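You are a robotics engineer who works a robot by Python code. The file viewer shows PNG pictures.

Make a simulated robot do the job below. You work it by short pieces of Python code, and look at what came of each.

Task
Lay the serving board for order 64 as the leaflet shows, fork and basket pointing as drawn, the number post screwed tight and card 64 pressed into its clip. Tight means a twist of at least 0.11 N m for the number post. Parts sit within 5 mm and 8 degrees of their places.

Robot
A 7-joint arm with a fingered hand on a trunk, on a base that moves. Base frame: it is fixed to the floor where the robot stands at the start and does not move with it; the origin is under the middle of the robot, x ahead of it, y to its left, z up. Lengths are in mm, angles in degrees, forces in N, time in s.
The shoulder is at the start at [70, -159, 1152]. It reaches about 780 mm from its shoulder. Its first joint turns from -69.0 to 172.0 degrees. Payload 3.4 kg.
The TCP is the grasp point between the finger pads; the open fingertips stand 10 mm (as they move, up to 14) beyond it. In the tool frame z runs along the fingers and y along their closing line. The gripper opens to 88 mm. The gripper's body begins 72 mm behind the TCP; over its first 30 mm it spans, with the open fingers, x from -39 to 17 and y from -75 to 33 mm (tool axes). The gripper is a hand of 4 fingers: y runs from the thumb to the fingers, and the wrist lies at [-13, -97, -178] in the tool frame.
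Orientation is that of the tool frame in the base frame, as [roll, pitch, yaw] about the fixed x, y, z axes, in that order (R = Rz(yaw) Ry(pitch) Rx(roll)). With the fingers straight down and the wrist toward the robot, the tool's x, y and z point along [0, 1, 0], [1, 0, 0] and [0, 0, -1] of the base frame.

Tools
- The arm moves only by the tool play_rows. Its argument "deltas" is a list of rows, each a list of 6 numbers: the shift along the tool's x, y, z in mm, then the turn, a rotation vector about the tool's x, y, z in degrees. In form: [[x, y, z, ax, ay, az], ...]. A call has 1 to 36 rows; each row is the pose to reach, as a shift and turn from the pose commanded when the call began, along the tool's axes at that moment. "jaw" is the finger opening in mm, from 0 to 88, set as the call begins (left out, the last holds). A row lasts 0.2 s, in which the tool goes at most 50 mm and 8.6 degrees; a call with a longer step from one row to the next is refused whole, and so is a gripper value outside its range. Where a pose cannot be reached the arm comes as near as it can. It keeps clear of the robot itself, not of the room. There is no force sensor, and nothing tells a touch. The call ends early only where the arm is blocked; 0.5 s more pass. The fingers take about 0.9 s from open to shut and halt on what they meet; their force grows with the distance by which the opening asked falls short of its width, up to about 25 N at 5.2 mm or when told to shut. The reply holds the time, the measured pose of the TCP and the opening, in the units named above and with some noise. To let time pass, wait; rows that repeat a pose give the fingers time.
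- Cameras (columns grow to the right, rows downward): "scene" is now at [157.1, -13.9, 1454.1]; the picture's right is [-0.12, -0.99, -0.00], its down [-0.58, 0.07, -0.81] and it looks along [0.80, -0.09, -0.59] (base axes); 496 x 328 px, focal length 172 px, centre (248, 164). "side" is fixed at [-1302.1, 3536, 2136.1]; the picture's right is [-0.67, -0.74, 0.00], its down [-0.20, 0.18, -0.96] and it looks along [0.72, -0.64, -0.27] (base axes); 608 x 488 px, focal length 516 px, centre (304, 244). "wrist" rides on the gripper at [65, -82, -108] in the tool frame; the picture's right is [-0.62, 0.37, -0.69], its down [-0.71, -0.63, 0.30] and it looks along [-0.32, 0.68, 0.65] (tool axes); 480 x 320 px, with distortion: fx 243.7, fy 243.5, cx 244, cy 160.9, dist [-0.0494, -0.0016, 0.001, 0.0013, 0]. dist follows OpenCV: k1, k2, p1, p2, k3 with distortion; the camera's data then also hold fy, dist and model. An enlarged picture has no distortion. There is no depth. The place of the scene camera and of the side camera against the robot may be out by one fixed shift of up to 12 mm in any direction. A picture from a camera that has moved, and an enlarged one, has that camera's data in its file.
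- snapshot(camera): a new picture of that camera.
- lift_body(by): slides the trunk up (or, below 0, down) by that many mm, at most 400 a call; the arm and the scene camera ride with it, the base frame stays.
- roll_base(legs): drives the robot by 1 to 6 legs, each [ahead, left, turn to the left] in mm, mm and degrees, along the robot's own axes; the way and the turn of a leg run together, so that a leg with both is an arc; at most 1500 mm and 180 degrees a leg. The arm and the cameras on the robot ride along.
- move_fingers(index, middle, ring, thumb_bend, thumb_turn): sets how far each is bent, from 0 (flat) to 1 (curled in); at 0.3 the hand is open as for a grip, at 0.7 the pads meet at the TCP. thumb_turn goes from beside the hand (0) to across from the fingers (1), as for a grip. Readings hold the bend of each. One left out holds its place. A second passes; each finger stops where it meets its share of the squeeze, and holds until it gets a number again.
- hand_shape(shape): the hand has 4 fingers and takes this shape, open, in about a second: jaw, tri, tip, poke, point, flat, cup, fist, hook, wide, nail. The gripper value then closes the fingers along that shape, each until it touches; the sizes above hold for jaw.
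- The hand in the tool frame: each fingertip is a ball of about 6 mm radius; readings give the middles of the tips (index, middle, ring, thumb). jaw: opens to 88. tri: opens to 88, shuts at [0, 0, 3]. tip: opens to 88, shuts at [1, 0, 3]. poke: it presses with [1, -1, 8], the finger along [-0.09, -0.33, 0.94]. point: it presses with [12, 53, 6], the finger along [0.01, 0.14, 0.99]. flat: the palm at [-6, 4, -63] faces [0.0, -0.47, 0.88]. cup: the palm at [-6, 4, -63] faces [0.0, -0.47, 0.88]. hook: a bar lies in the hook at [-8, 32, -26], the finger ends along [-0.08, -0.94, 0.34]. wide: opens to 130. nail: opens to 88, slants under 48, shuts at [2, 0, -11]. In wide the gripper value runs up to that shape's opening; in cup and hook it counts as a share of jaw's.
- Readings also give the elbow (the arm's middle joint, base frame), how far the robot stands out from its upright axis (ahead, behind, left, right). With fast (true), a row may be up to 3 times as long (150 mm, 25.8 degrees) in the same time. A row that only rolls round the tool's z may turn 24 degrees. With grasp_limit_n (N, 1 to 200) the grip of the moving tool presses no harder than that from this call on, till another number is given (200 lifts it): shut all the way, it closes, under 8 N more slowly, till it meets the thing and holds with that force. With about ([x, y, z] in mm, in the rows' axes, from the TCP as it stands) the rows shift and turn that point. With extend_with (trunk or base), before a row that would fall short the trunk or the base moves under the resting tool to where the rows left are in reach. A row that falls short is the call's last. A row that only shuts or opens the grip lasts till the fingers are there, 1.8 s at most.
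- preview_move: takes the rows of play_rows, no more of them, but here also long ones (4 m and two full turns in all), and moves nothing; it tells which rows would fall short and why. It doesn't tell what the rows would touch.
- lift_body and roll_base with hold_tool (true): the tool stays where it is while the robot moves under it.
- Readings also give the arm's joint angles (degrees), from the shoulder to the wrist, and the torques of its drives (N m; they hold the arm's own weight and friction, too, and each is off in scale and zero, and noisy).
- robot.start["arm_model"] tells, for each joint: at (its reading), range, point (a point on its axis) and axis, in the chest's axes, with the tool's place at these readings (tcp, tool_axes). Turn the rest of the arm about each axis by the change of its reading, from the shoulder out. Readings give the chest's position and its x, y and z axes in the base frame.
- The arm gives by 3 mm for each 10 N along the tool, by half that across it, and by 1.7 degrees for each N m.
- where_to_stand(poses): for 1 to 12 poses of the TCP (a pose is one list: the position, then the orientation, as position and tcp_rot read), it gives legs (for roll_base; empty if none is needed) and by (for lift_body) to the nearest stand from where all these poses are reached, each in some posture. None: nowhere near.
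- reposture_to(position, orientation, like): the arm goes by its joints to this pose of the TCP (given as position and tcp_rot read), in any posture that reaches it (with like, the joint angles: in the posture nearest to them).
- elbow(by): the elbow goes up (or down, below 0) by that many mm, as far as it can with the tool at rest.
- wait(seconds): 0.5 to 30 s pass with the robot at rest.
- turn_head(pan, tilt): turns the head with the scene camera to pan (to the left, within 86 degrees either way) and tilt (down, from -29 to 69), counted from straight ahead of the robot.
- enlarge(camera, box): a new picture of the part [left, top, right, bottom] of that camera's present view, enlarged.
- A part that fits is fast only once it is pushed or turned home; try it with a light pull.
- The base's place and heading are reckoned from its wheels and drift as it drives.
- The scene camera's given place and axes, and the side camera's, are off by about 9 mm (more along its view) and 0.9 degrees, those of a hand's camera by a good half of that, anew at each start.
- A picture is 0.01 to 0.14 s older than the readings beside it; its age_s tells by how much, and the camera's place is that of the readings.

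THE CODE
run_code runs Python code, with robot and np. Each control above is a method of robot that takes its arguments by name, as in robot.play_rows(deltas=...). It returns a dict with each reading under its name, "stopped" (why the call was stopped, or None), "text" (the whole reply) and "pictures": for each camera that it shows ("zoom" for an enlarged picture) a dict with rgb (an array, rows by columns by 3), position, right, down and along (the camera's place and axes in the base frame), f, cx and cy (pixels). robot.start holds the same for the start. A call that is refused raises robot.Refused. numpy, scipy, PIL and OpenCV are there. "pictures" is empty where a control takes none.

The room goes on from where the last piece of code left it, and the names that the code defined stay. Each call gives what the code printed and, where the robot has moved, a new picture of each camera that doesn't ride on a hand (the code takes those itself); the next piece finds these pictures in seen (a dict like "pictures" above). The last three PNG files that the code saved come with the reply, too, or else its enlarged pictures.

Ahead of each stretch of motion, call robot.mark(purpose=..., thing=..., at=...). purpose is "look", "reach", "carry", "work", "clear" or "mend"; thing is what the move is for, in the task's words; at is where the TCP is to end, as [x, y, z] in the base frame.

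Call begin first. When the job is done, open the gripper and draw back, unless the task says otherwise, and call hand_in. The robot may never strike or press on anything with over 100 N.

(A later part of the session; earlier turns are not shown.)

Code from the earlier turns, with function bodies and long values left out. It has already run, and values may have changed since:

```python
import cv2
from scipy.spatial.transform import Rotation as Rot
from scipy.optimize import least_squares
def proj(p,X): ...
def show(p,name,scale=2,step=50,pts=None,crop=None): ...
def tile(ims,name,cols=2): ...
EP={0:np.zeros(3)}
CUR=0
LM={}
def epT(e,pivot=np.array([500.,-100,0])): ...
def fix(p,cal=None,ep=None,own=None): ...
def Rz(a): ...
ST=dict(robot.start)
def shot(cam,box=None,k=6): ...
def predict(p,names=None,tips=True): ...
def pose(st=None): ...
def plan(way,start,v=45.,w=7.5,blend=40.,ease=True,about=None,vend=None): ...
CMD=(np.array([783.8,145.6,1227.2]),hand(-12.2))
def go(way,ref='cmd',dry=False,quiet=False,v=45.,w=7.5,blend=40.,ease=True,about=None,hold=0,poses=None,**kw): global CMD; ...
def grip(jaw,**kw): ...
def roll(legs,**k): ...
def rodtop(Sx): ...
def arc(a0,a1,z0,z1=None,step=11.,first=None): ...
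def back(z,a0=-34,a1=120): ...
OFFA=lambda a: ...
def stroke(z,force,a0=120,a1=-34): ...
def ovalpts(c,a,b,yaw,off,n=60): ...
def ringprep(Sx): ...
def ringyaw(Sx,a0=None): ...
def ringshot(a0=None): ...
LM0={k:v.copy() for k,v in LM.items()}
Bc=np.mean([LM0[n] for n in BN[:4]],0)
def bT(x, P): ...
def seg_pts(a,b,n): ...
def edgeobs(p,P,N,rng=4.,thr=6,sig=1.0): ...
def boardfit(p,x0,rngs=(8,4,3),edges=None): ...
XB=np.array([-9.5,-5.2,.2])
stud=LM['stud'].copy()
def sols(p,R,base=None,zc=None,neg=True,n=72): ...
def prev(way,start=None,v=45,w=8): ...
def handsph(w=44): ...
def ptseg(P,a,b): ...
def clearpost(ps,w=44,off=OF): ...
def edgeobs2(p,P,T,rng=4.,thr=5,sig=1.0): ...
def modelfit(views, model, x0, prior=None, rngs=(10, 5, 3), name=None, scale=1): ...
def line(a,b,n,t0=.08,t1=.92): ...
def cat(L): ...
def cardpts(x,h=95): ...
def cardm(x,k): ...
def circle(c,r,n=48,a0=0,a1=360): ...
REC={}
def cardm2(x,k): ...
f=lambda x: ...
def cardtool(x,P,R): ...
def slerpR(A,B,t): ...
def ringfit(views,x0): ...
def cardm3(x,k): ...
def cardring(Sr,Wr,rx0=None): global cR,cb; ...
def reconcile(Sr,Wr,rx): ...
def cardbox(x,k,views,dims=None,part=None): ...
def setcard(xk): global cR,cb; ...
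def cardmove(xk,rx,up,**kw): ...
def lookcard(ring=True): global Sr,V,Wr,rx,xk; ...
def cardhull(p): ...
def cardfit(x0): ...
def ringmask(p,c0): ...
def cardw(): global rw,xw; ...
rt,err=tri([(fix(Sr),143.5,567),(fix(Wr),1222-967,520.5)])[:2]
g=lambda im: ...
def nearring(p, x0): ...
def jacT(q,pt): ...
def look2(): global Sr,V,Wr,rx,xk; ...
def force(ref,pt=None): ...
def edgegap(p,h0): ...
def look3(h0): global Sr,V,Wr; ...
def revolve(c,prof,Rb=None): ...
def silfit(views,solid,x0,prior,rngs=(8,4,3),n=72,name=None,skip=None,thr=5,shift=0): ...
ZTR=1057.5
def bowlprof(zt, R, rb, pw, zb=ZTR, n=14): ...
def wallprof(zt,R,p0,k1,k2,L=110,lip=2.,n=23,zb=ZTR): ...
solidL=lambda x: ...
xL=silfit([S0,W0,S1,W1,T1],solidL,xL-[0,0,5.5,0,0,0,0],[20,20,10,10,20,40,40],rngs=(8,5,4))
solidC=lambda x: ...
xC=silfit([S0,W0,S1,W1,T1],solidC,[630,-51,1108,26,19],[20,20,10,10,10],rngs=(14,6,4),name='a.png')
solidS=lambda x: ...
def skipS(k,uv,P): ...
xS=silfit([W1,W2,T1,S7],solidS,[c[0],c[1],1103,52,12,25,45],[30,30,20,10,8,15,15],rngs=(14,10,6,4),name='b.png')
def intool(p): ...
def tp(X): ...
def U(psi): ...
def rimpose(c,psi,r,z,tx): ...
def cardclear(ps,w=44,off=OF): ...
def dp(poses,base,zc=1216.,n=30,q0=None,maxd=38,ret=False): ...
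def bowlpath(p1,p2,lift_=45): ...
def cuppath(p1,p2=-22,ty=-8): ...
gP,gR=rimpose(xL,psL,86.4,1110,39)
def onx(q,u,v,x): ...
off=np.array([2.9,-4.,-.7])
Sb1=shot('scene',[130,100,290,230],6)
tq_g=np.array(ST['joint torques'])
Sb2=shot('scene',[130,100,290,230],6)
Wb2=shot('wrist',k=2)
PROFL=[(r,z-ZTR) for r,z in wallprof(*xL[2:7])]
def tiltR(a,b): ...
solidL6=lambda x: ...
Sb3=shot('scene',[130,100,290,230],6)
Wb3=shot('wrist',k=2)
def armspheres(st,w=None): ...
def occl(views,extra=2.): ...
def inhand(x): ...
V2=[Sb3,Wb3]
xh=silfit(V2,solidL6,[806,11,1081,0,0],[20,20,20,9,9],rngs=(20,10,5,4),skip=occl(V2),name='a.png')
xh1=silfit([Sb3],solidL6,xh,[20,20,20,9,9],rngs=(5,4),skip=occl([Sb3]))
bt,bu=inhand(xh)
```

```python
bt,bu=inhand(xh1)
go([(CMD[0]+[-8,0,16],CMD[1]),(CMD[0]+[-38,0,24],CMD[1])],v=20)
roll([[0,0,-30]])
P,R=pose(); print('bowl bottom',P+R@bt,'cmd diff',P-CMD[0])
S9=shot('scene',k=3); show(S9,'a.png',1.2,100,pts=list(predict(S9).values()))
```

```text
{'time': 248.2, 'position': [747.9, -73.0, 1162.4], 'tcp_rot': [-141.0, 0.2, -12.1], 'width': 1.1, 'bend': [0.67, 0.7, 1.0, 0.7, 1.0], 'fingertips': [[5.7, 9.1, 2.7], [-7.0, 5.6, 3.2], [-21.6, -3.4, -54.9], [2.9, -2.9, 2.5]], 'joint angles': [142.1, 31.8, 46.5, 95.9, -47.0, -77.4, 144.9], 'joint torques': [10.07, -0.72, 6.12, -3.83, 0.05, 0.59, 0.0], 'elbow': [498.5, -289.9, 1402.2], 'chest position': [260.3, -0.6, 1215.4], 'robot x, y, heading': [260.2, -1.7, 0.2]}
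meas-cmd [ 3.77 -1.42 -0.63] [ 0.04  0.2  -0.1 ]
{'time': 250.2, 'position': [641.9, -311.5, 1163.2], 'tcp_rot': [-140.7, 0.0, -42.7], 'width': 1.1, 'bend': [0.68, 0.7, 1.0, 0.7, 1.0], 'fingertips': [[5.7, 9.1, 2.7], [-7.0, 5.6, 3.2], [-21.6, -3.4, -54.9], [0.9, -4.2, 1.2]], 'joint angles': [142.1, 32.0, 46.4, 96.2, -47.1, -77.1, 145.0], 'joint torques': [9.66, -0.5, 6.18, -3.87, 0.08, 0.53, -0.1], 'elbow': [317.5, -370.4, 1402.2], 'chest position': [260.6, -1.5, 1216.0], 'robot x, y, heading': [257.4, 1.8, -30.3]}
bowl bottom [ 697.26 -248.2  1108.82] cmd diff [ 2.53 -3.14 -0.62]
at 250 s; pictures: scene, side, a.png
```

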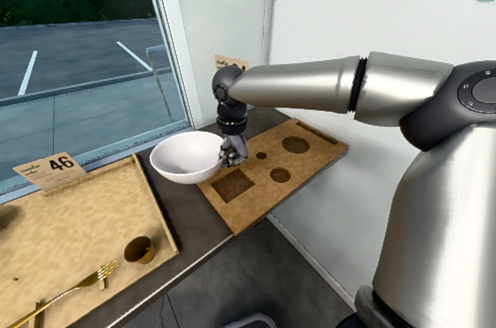

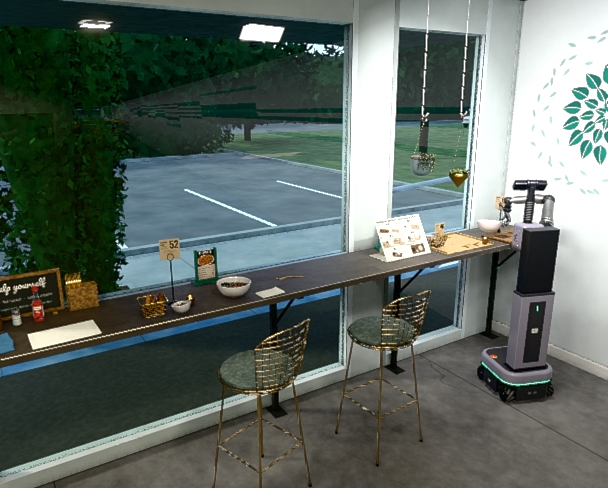

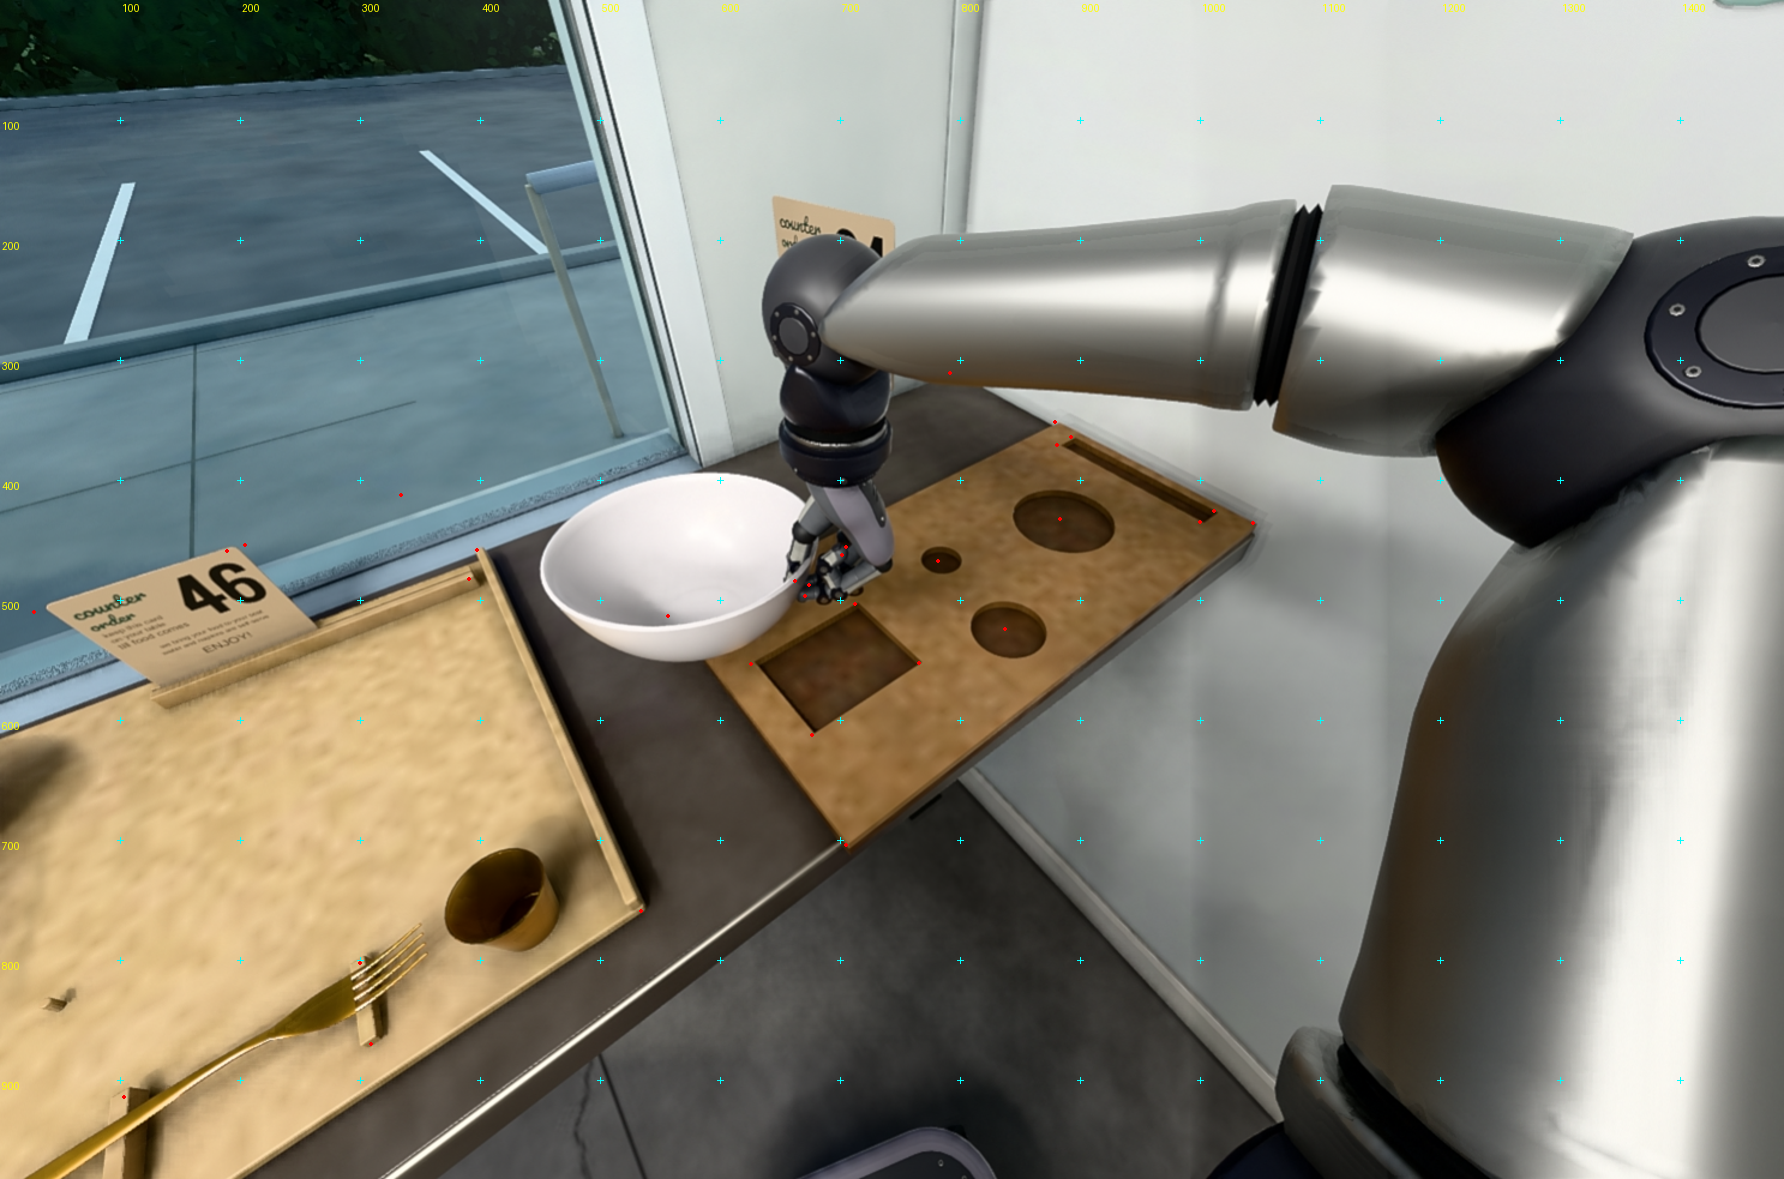

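```python
BE=[('bFL','bBL',14),('bBL','bBR',24),('rBL','rBR',8),('rBR','rFR',8),('rFR','rFL',8),('rFL','rBL',8),('sBR','sFR',10),('sFL','sBL',10),('sBL','sBR',3),('sFL','sFR',3)]
def boardmodel(use=None):
    L=[line(LM0[a],LM0[b],n) for a,b,n in BE if use is None or a+b in use]+[circle(LM0[n],REC[n][2],k) for n,k in(('large',32),('small',24),('cup',16)) if use is None or n in use]
    return cat(L)
def locboard(p,x0,use=None,rngs=(12,6,3),name=None,hide=None):
    P,T=boardmodel(use); sk=occl([p],6); q=fix(p); X=bT(x0,P); keep=np.array([not sk(0,None,X_) for X_ in X])
    if hide is not None:
        for H in hide:
            hull=cv2.convexHull(proj(q,H).astype(np.float32)); keep&=np.array([cv2.pointPolygonTest(hull,(float(u),float(v)),True)<-8 for u,v in proj(q,X)])
    P,T=P[keep],T[keep]; return modelfit([p],lambda x,k:(bT(x,P),T@Rz(x[2]).T),x0,rngs=rngs,name=name)
def remap(xnew):
    # the board has stayed put; the odometry frame has drifted: carry the whole map over
    global XB,stud,xL,xC,xS,rt
    Rd=Rz(xnew[2]-XB[2]); td=bT(xnew,Bc)[0]-Rd@bT(XB,Bc)[0]; f=lambda X:Rd@X+td
    for n in LM: LM[n]=f(LM[n])
    for x in(xL,xC,xS): x[:2]=f(np.r_[x[:2],0])[:2]
    rt=f(rt); stud=LM['stud'].copy()
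    for e in EP:
        if e==CUR: continue
        Re,te=epT(EP[e]); tgtR,tgtt=Rd@Re,Rd@te+td
        EP[e]=least_squares(lambda y:np.r_[(epT(y)[0]-tgtR).ravel()*500,epT(y)[1]-tgtt],EP[e]).x
    XB=np.array(xnew); print('map moved',f(Bc)-Bc,xnew[2])
Sq=shot('scene',[140,100,360,245],6); P,R=pose(); b0=P+R@bt
xh=silfit([Sq],solidL6,[*b0,0,0],[20,20,20,9,9],rngs=(20,10,5,4),skip=occl([Sq]))
xn=locboard(Sq,XB+[1,-4,0],hide=[solidL6(xh)],name='a.png'); remap(xn); bt,bu=inhand(xh); print(bt,bu,LM['large'],stud)
```

```text
fit [ 705.65 -250.47 1109.21   -7.04   -4.74] 
 sd [1.15 0.42 0.86 0.32 0.36] n [21] med 0.47
fit [-11.76  -7.68  -0.24] sd [0.07 0.07 0.04] n [114] med 0.19
map moved [-2.22 -2.55  0.  ] -0.24176453848004073
[  5.46 -33.97  97.58] [-0.14 -0.65 -0.74] [ 582.36 -621.21 1070.75] [ 713.97 -430.01 1081.02]
at 250 s; pictures: a.png
```

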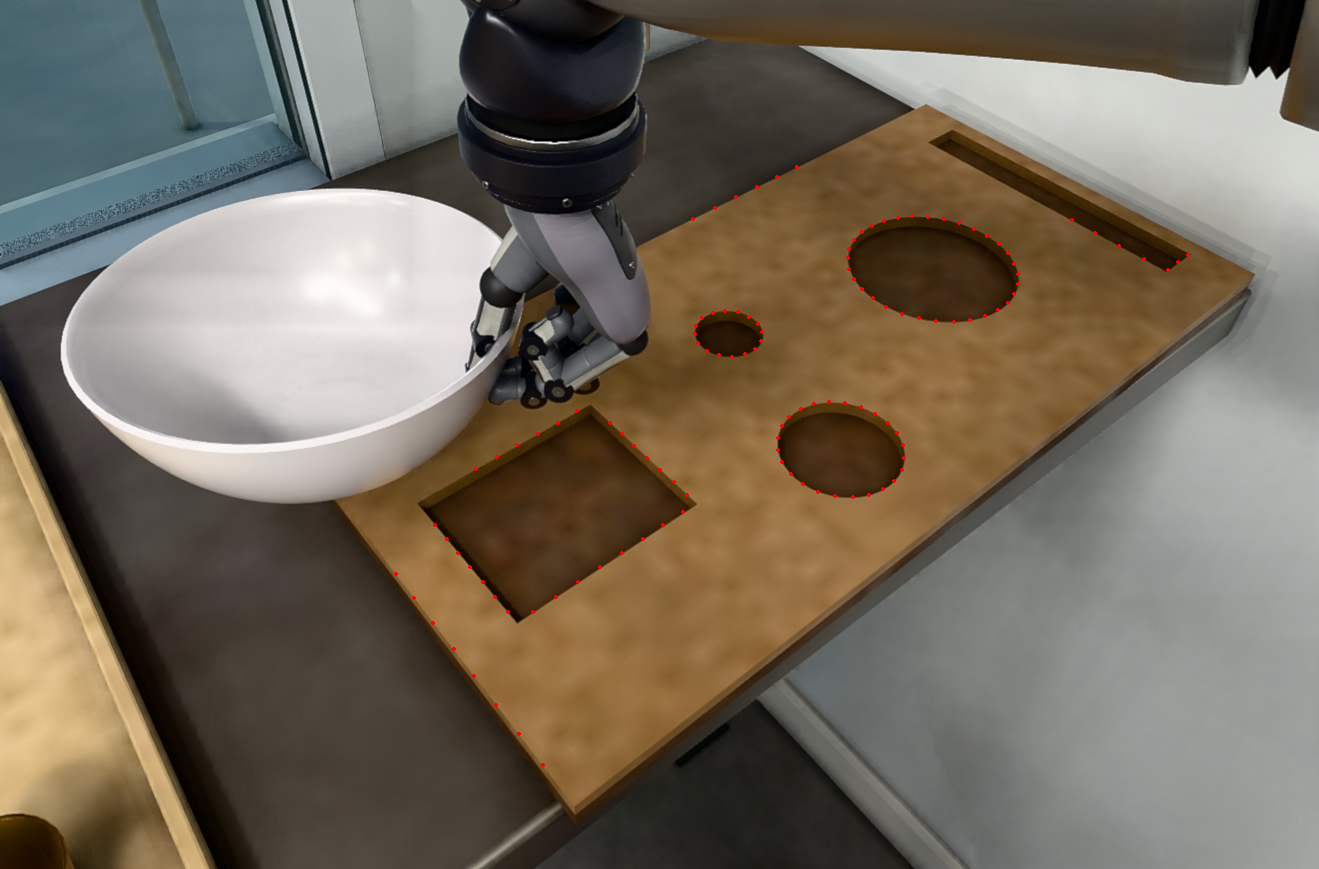

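```python
def whitehull(p,X,pad=45):
    im=cv2.GaussianBlur(p['rgb'].astype(np.float32),(0,0),1.); roi=np.zeros(im.shape[:2],np.uint8); cv2.fillConvexPoly(roi,cv2.convexHull(proj(fix(p),X).astype(np.int32)),1)
    roi=cv2.dilate(roi,np.ones((pad,pad),np.uint8)); m=((im[...,2]>.72*im[...,0])&(im[...,0]>=im[...,1])&(im[...,0]>120)&(roi>0)).astype(np.uint8)
    m=cv2.morphologyEx(m,cv2.MORPH_OPEN,np.ones((7,7),np.uint8)); n,L,st,_=cv2.connectedComponentsWithStats(m); i=1+st[1:,4].argmax()
    h=np.zeros_like(p['rgb']); cv2.fillConvexPoly(h,cv2.convexHull(np.argwhere(L==i)[:,::-1].astype(np.int32)),(255,255,255)); q=dict(p); q['rgb']=h; return q
def fitbowl(p,x0,solid=None,name='a.png'):
    solid=solid or solidL6; sk=occl([p])
    x=silfit([whitehull(p,solid(np.array(x0,float)))],solid,x0,[8,8,8,4,4],rngs=(40,20,8),skip=sk)
    return silfit([p],solid,x,[8,8,8,4,4],rngs=(7,4,3),skip=sk,name=name)
xh=fitbowl(Sq,[*b0,0,0]); bt,bu=inhand(xh); print(bt,bu)
```

```text
fit [ 717.81 -265.41 1106.42    3.93    3.26] 
 sd [1.21 0.36 0.87 0.21 0.25] n [52] med 0.63
fit [ 715.74 -264.64 1107.67    4.53    2.88] 
 sd [0.67 0.18 0.51 0.11 0.18] n [54] med 0.18
[ 22.49 -30.22  96.5 ] [ 0.09 -0.61 -0.79]
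at 250 s; pictures: a.png
```

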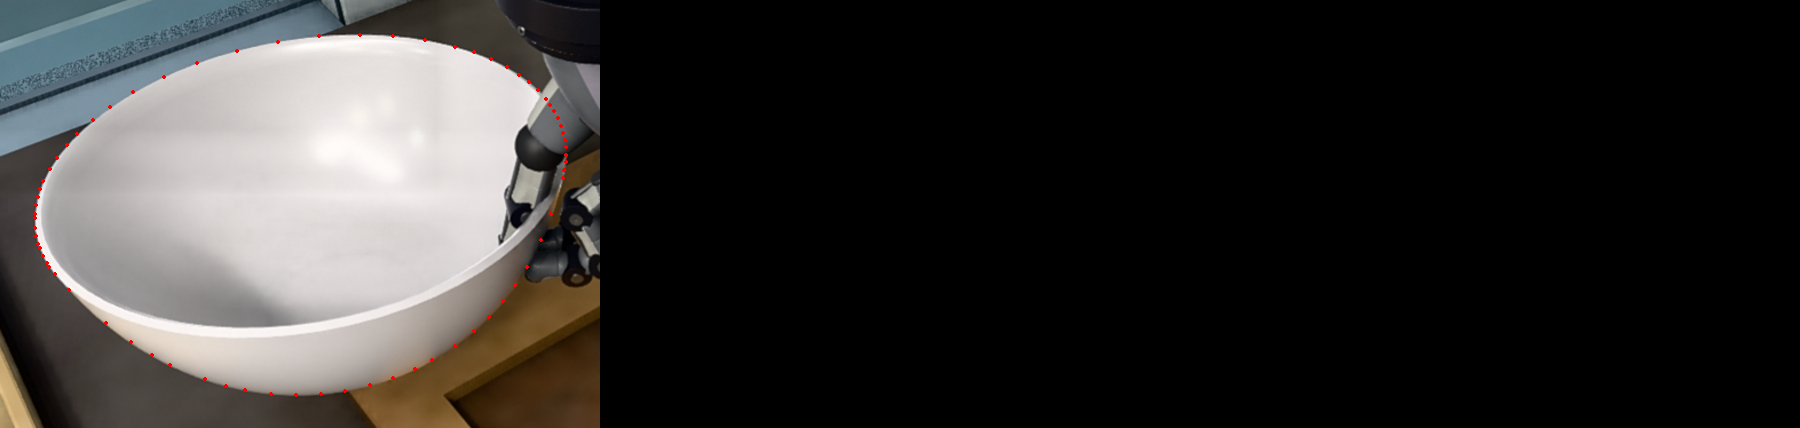

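```python
def level(R,u):
    return Rot.align_vectors([[0,0,1]],[R@u])[0].as_matrix()@R
RL=level(CMD[1],bu); off=np.array([2.5,-3.,-.8]); L_=LM['large']
way=[(np.array([600,-305,1110.]),Rz(-4)@slerpR(CMD[1],RL,.5)),(np.array([553,-400,1108.]),Rz(-10)@RL),(np.array([555,-510,1105.]),Rz(-14)@RL),(np.r_[L_[:2],1088]-off,Rz(-16)@RL)]
ps=plan(way,CMD,30,6,40,about=bt); print(cardclear(ps,2)); print(clearpost(ps,2)); print([round(np.linalg.norm((p+R@bt-stud)[:2])-103) for p,R in ps])
r=go(None,poses=ps+plan([(ps[-1][0]-[0,0,28],ps[-1][1])],ps[-1]),dry=True); assert 'every row' in r['text']
go(None,poses=ps)
P,R=pose(); b0=P+R@bt
Sq=shot('scene',[190,80,370,245],6); xh=fitbowl(Sq,[*b0,0,0]); bt,bu=inhand(xh); print(bt,bu)
show(Sq,'b.png',1,0); Wq=shot('wrist',k=2); show(Wq,'c.png',1,0,pts=np.vstack([proj(fix(Wq),solidL6(xh)[-240*4:-240*3:3]),list(predict(Wq).values())]))
```

```text
[46, 42, 49, 65, 81, 96, 111, 127, 142, 155, 170, 185, 202, 210, 220, 231, 236]
[39, 51, 71, 92, 112, 129, 145, 160, 173, 185, 197, 210, 224, 238, 253, 261, 264]
[61, 56, 55, 57, 58, 57, 55, 55, 56, 58, 62, 69, 79, 91, 105, 122, 128]
18 rows; every row is in reach
fingertips at the last pose, as now bent (base frame): [[494.0, -650.0, 1108.0], [489.0, -637.0, 1109.0], [456.0, -636.0, 1159.0], [500.0, -640.0, 1116.0]]
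{'time': 254.0, 'position': [495.3, -641.9, 1144.0], 'tcp_rot': [-142.2, -5.4, -58.5], 'width': 2.6, 'bend': [0.71, 0.68, 1.0, 0.7, 1.0], 'fingertips': [[5.5, 4.5, 1.4], [-7.8, 8.9, 3.0], [-21.6, -3.4, -54.9], [-2.7, -3.9, 2.8]], 'joint angles': [135.6, 59.2, 41.1, 62.3, -68.9, -88.2, 112.3], 'joint torques': [8.89, -11.09, 6.82, -2.26, 0.56, 0.39, -0.01], 'elbow': [234.3, -436.0, 1314.1], 'chest position': [259.2, -3.3, 1214.0], 'robot x, y, heading': [257.4, 1.8, -30.2]}
meas-cmd [ 0.76 -3.82 -0.08] [-0.25 -0.01  0.03]
fit [ 555.41 -594.92 1091.57    3.38    6.5 ] 
 sd [0.65 1.09 0.81 0.37 0.42] n [43] med 1.15
fit [ 552.27 -592.16 1095.89    0.53    9.35] 
 sd [0.65 1.07 0.84 0.5  0.32] n [36] med 0.51
[-17.11 -30.29  82.61] [ 0.19 -0.7  -0.69]
at 254 s; pictures: scene, side, a.png, b.png, c.png
```

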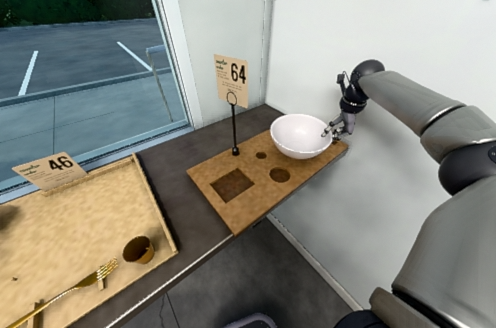

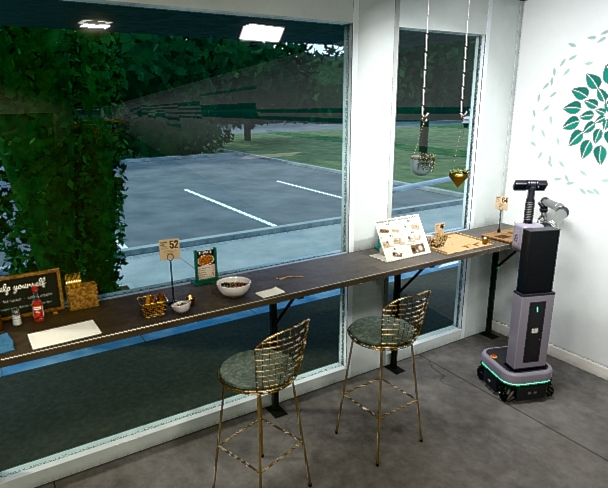

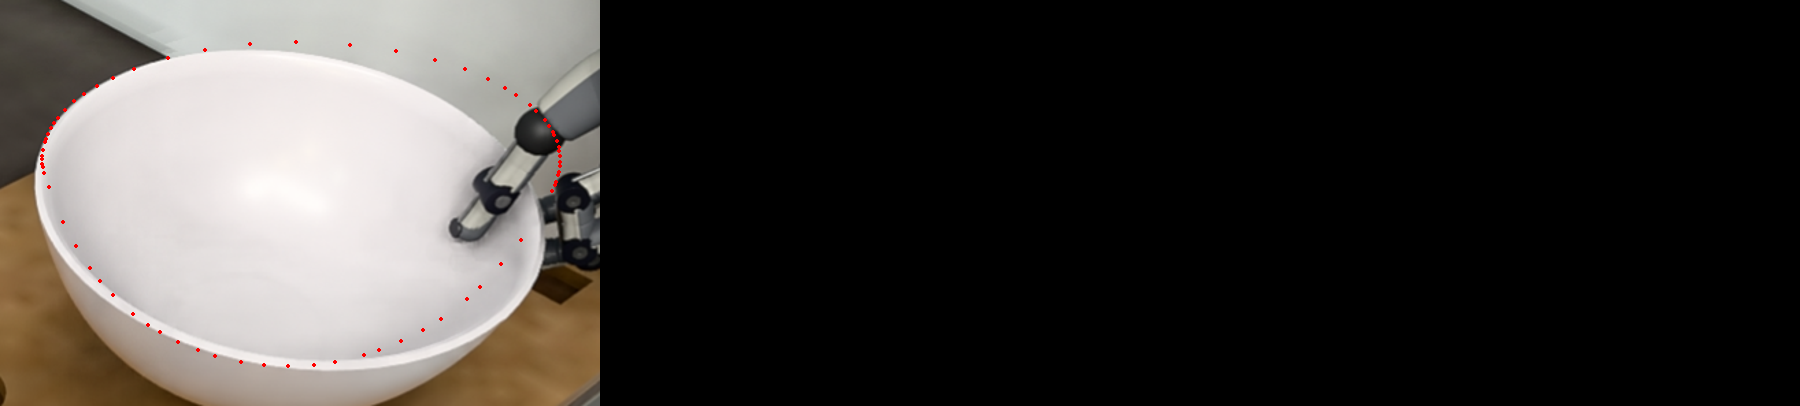

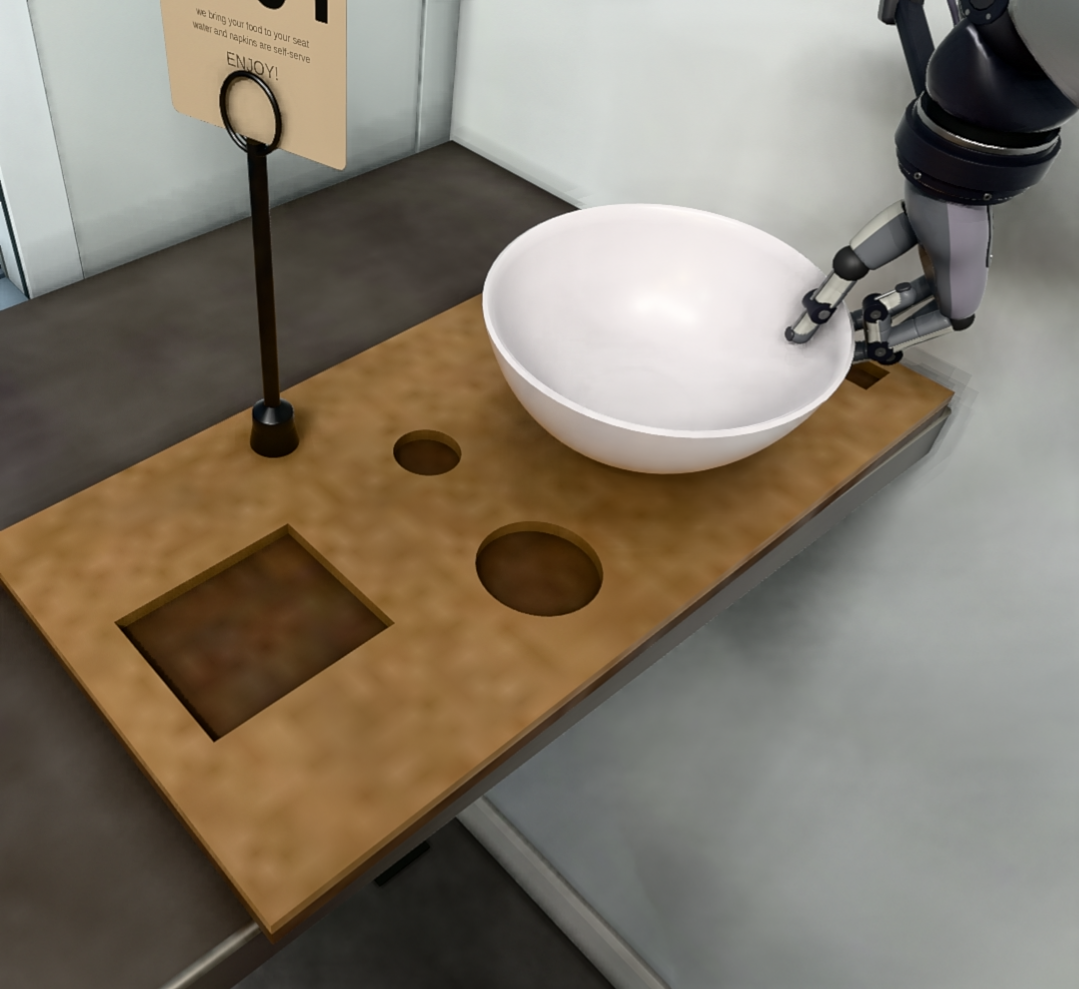

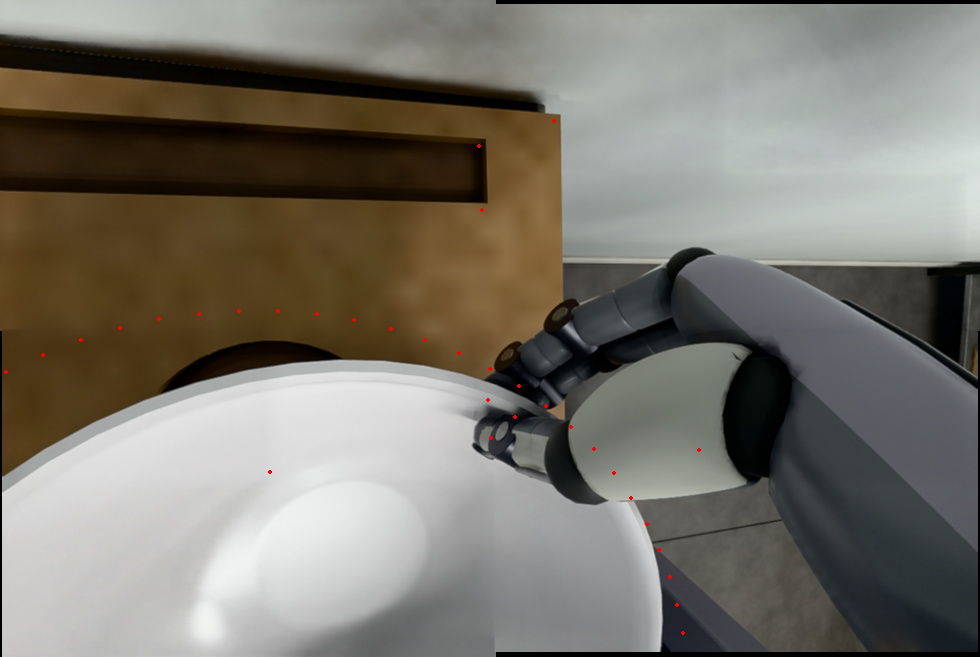

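```python
def initsil(p,pts,solid,x0,prior=(30,30,15,8,8)):
    q=fix(p); x0=np.array(x0,float)
    def f(x):
        h=cv2.convexHull(proj(q,solid(x)).astype(np.float32)); return np.r_[[cv2.pointPolygonTest(h,(float(u),float(v)),True) for u,v in pts],(x-x0)/np.array(prior)]
    return least_squares(lambda d:f(x0+d-1),np.ones(len(x0)),diff_step=.05).x+x0-1
x=initsil(Sq,[(483,300),(520,236),(580,209),(645,204),(740,222),(810,263),(854,335),(800,425),(740,461),(665,473),(580,451),(520,395)],solidL6,[*b0,0,0]); print(x)
xh=silfit([Sq],solidL6,x,[8,8,8,4,4],rngs=(7,4,3),skip=occl([Sq]),name='a.png'); bt,bu=inhand(xh); print(bt,bu)
xn=locboard(Sq,XB,hide=[solidL6(xh)]); print(bT(xn,LM0['large']),LM['large'])
show(Wq,'c.png',1,0,pts=np.vstack([proj(fix(Wq),solidL6(xh)[-240*4:-240*3:3])]))
```

```text
[ 560.07 -584.05 1083.07   -3.45   -2.76]
fit [ 559.33 -582.78 1084.18   -4.03   -1.93] 
 sd [0.41 0.65 0.46 0.16 0.17] n [58] med 0.11
[-22.51 -32.02  98.19] [ 0.02 -0.62 -0.79]
fit [-11.89  -7.73  -0.27] sd [0.1  0.07 0.05] n [95] med 0.16
[[ 582.18 -621.26 1070.75]] [ 582.36 -621.21 1070.75]
at 254 s; pictures: a.png, c.png
```

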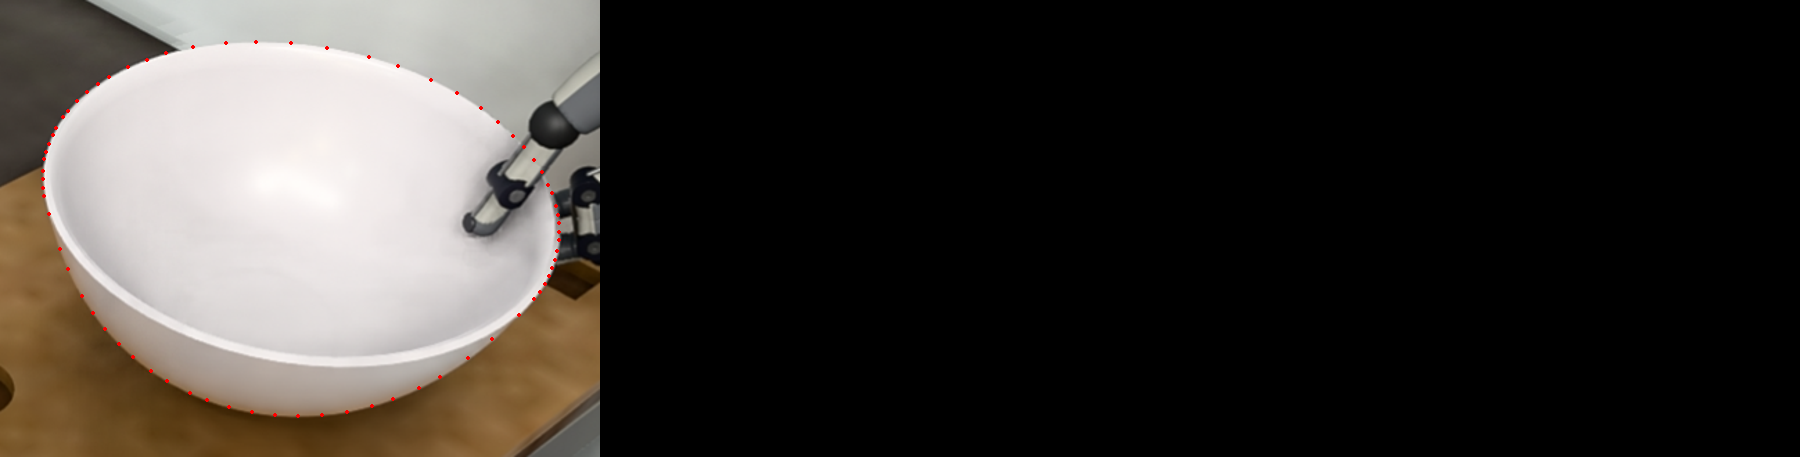

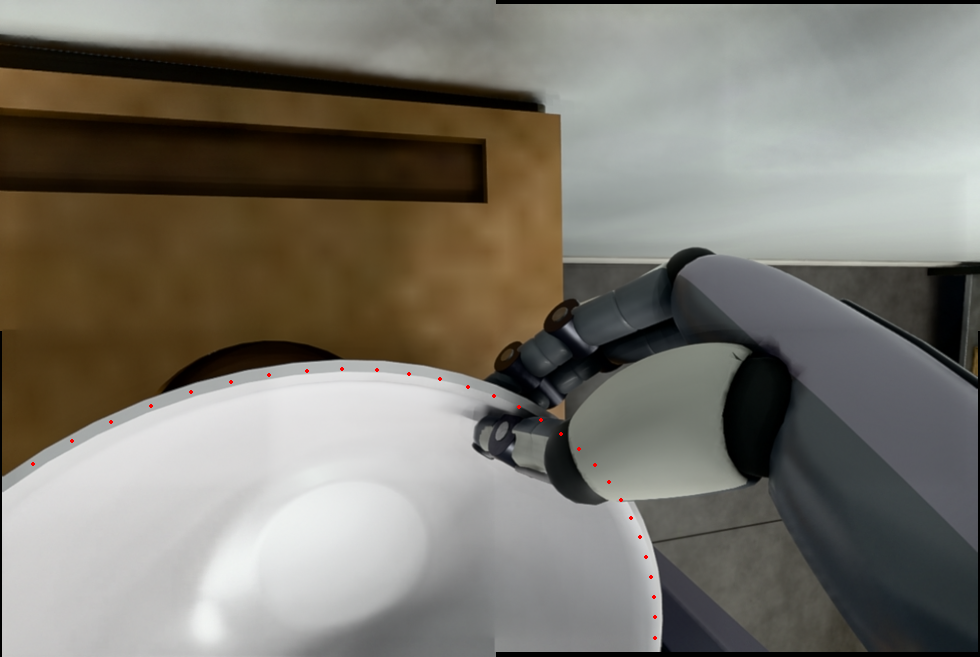

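```python
def bowlmove(xh,target,dyaw=0,**kw):
    global bt,bu
    bt,bu=inhand(xh); P,R=pose(); dR=Rz(dyaw)@level(R,bu)@R.T; d=np.array(target)-xh[:3]; print('move',d)
    return go([(CMD[0]+CMD[1]@bt+d,dR@CMD[1])],about=bt,**kw)
def lookbowl(box,solid=None,tgt='large'):
    global Sq,xh,bt,bu,xn
    solid=solid or solidL6; P,R=pose(); u=R@bu; x0=[*(P+R@bt),-np.degrees(u[1]),np.degrees(u[0])]
    Sq=shot('scene',box,6); xh=silfit([Sq],solid,x0,[8,8,8,4,4],rngs=(16,10,6,3),skip=occl([Sq]),name='a.png'); bt,bu=inhand(xh)
    xn=locboard(Sq,XB,hide=[solid(xh)]+HIDE,rngs=(6,3)); t=bT(xn,LM0[tgt])[0]; print('in tool',bt,bu,'off recess',xh[:3]-t); return t
HIDE=[]
bowlmove(xh,np.r_[LM['large'][:2],1074.],dyaw=-8,v=11,w=2.2)
t=lookbowl([190,80,370,245])
```

```text
move [ 23.03 -38.43 -10.18]
{'time': 255.8, 'position': [511.6, -674.0, 1133.5], 'tcp_rot': [-141.4, -0.4, -66.6], 'width': 2.5, 'bend': [0.7, 0.73, 1.0, 0.7, 0.98], 'fingertips': [[2.9, 6.9, 2.6], [-8.4, 0.4, -1.4], [-21.6, -3.4, -54.9], [7.2, -3.9, 2.5]], 'joint angles': [119.2, 46.3, 43.8, 33.3, -58.1, -93.1, 106.2], 'joint torques': [9.67, -6.56, 3.89, -2.91, 0.13, 0.25, 0.11], 'elbow': [308.9, -433.0, 1298.6], 'chest position': [260.0, -1.9, 1216.0], 'robot x, y, heading': [257.4, 1.8, -30.2]}
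meas-cmd [ 0.29 -2.63  1.8 ] [ 0.4  -0.06 -0.04]
fit [ 573.8  -627.62 1070.12   -8.13    0.66] 
 sd [0.94 2.02 1.16 0.47 0.59] n [19] med 0.68
fit [-11.81  -7.65  -0.28] sd [0.1  0.07 0.05] n [98] med 0.22
in tool [-18.31 -19.55  96.54] [-0.12 -0.67 -0.73] off recess [-8.43 -6.45 -0.63]
at 256 s; pictures: scene, side, a.png
```

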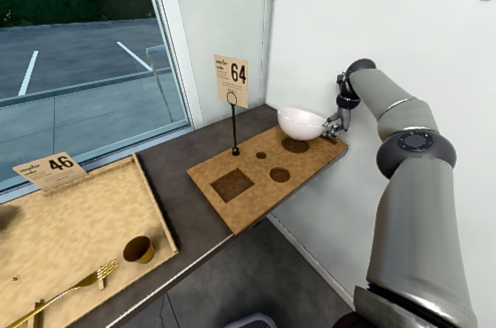

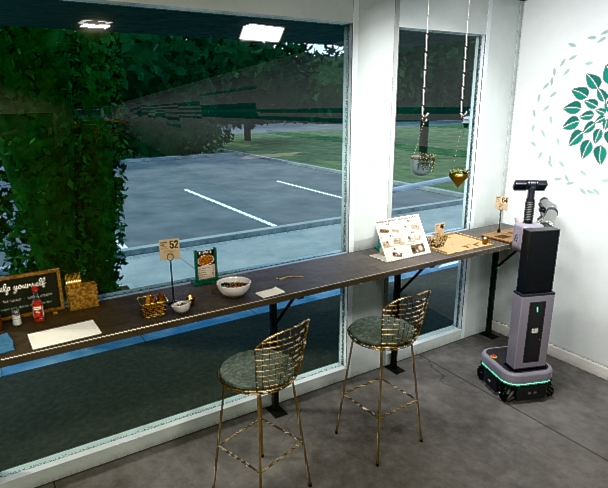

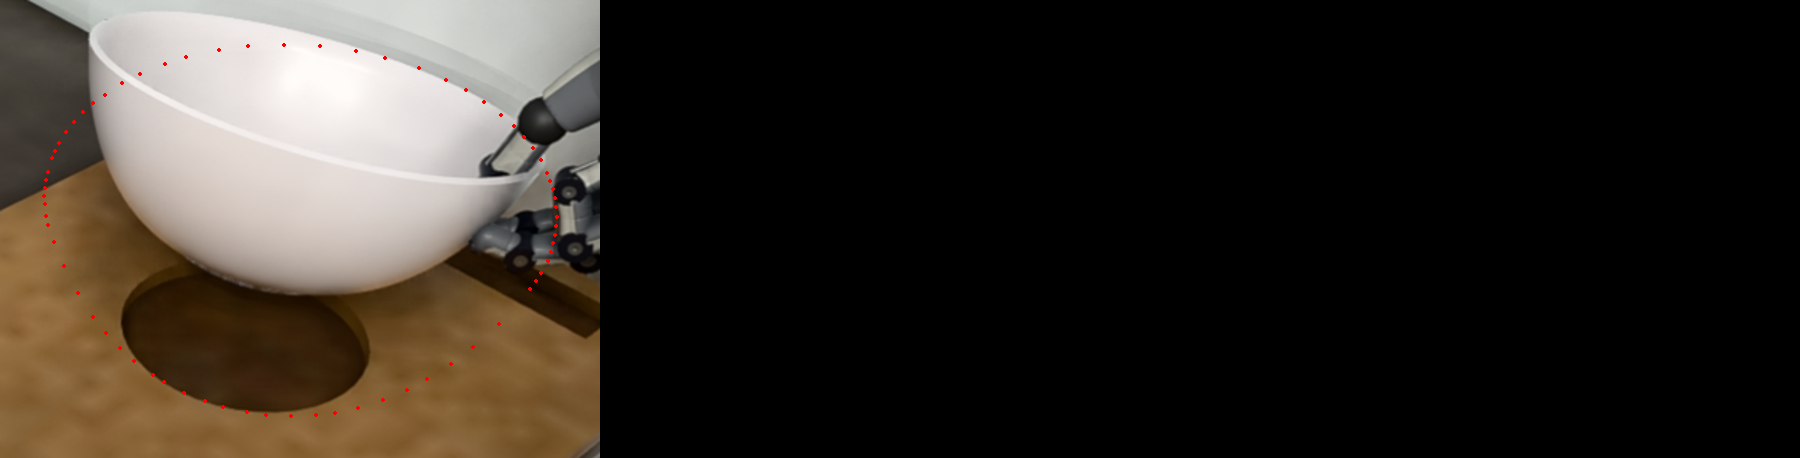

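```python
Sq2=shot('scene',[250,70,380,180],6); show(Sq2,'a.png',2,50); Wq=shot('wrist',k=3); show(Wq,'b.png',1,100)
print(ST['joint torques'])
```

```text
[9.67, -6.56, 3.89, -2.91, 0.13, 0.25, 0.11]
at 256 s; pictures: a.png, b.png
```

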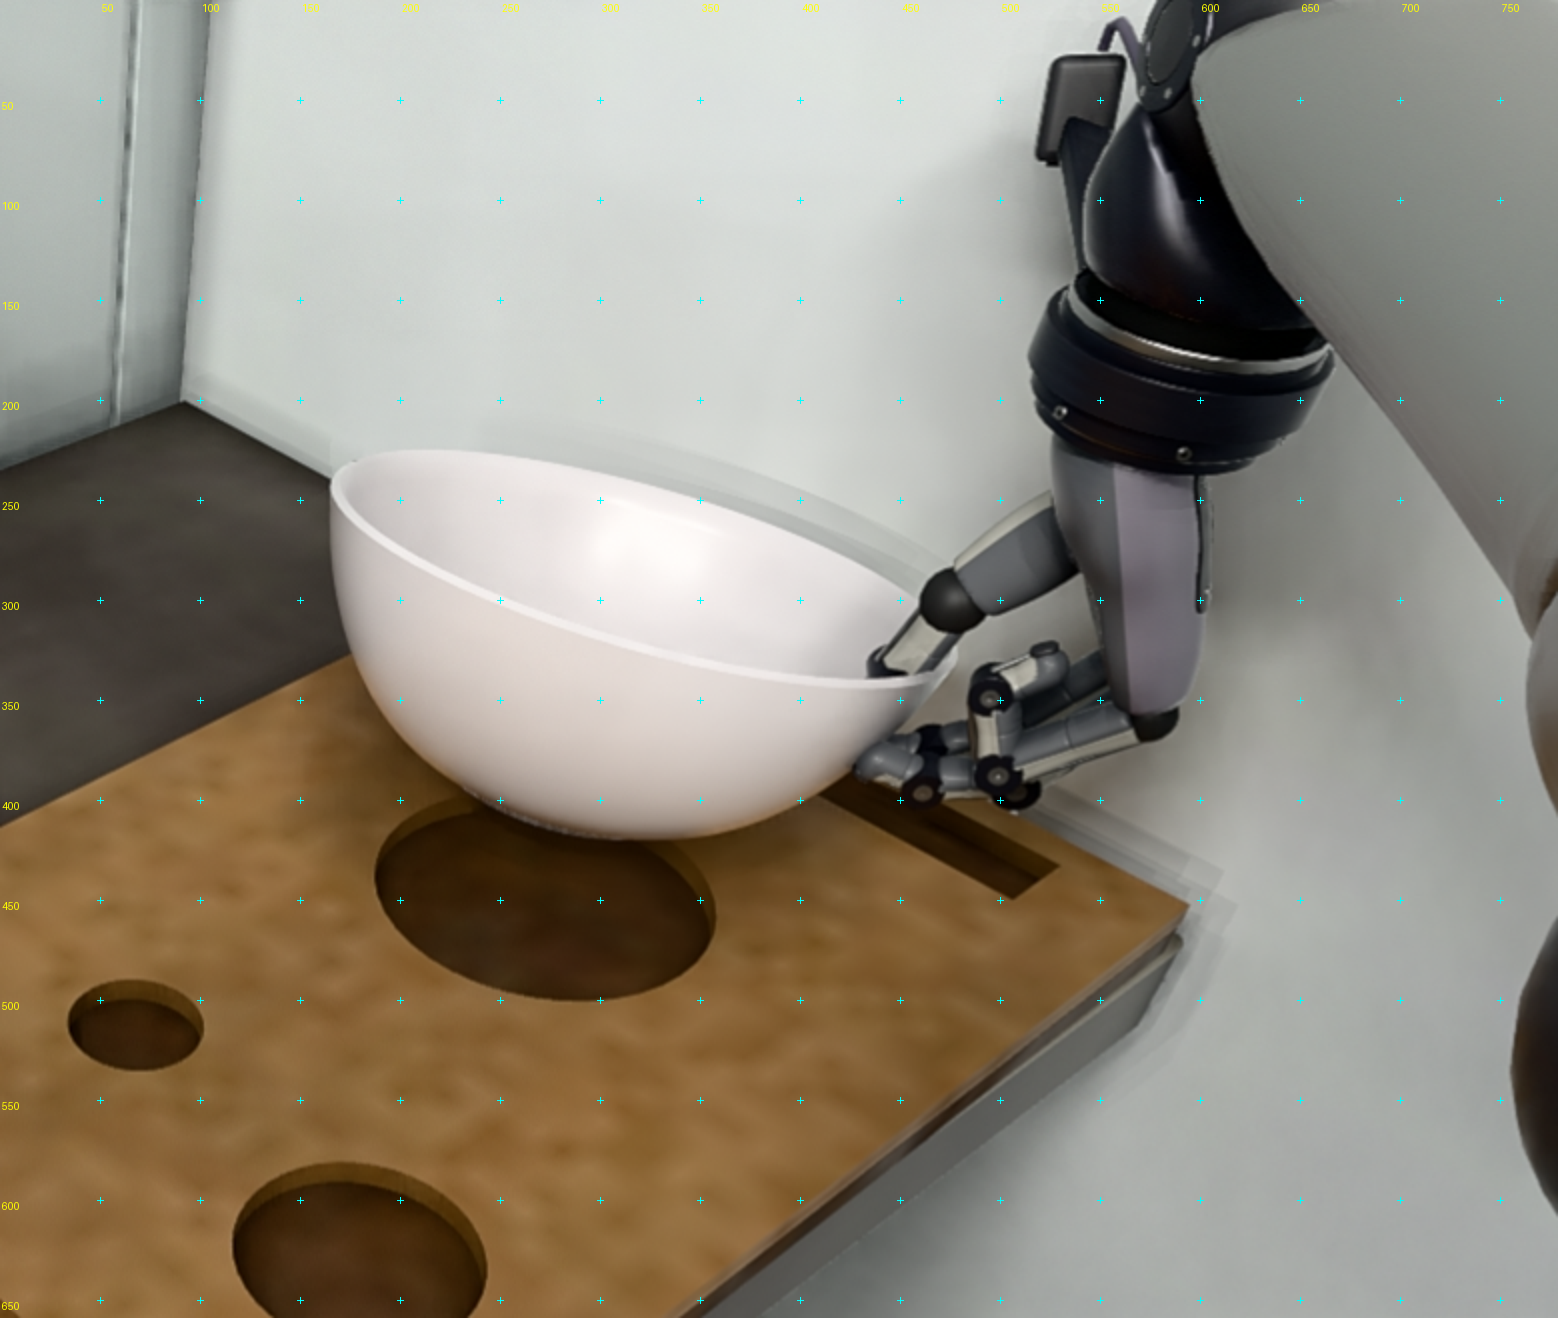

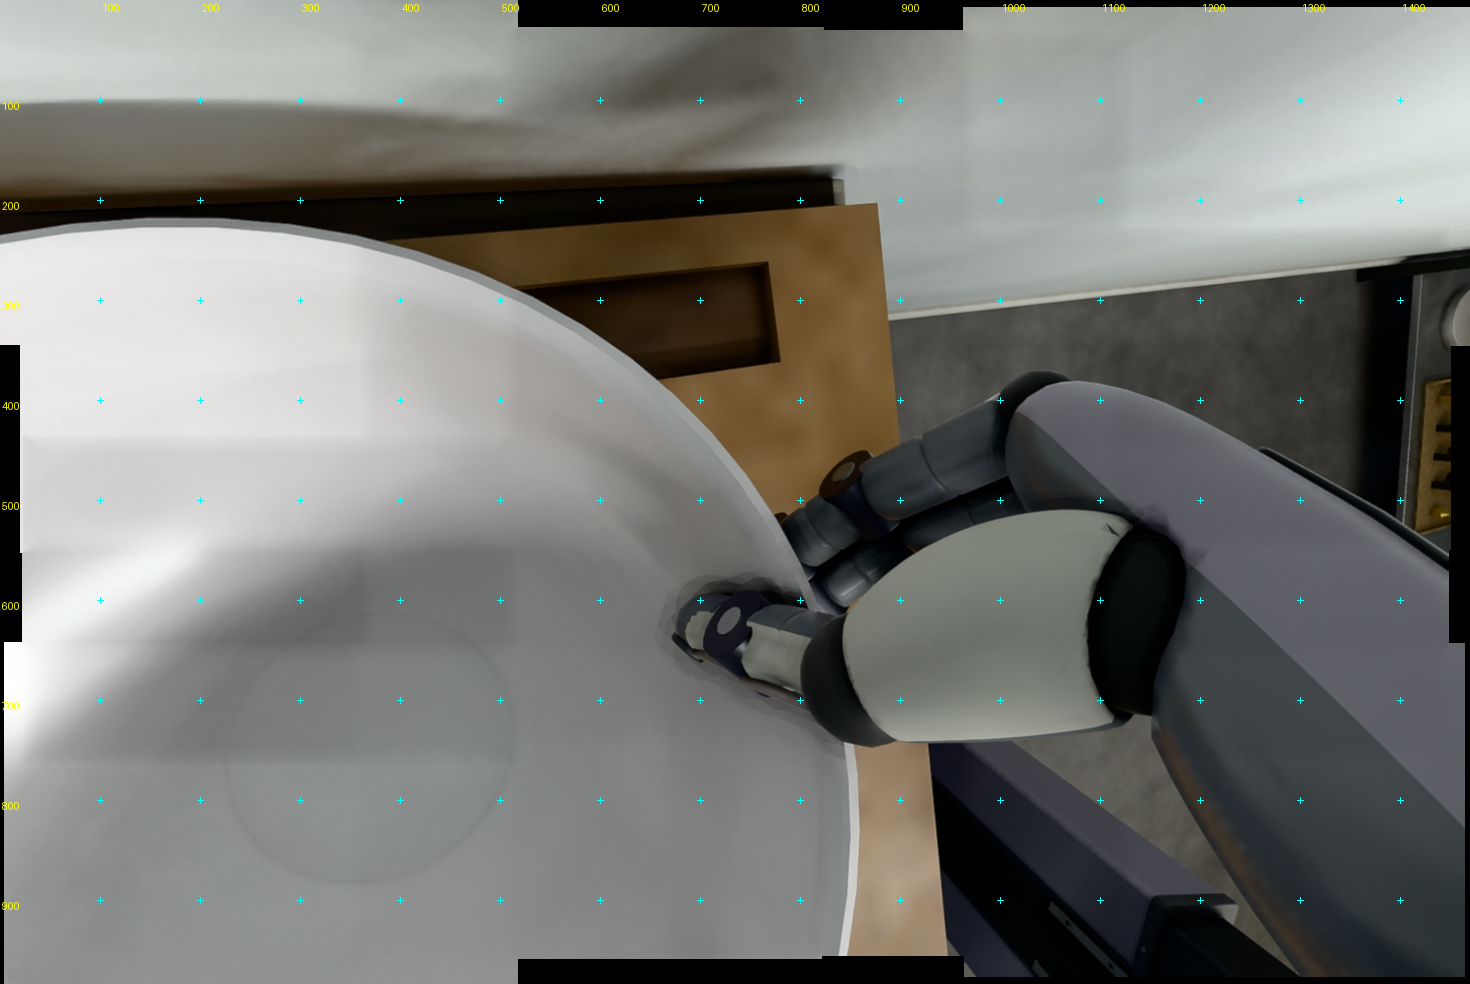

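```python
pts=np.array([(331,495),(345,464),(430,450),(600,474),(780,527),(900,588),(957,660),(860,760),(750,825),(640,839),(520,820),(420,760),(350,640)])/2
x=initsil(Sq2,pts,solidL6,[610,-680,1080,20,0],prior=(60,60,30,30,30)); print(x)
xh=silfit([Sq2],solidL6,x,[8,8,8,4,4],rngs=(7,4,3),skip=occl([Sq2]),name='a.png'); bt,bu=inhand(xh); print(bt,bu)
PB=solidL6(xh); i=PB[:,2].argmin(); print('lowest',PB[i],'wall gap',(PB@Rz(-8.6)[:,1]).min()-LM['wallB']@Rz(-8.6)[:,1])
show(Wq,'c.png',.7,0,pts=np.vstack([proj(fix(Wq),PB[-240*4:-240*3:3])]))
```

```text
[ 603.13 -658.91 1078.13   15.42   -0.31]
fit [ 603.44 -658.68 1078.64   15.58   -0.27] 
 sd [0.41 0.67 0.48 0.16 0.16] n [54] med 0.12
[ 22.04 -36.3   99.38] [ 0.25 -0.51 -0.82]
lowest [ 602.43 -697.42 1071.7 ] wall gap 26.89672576308692
at 256 s; pictures: a.png, c.png
```

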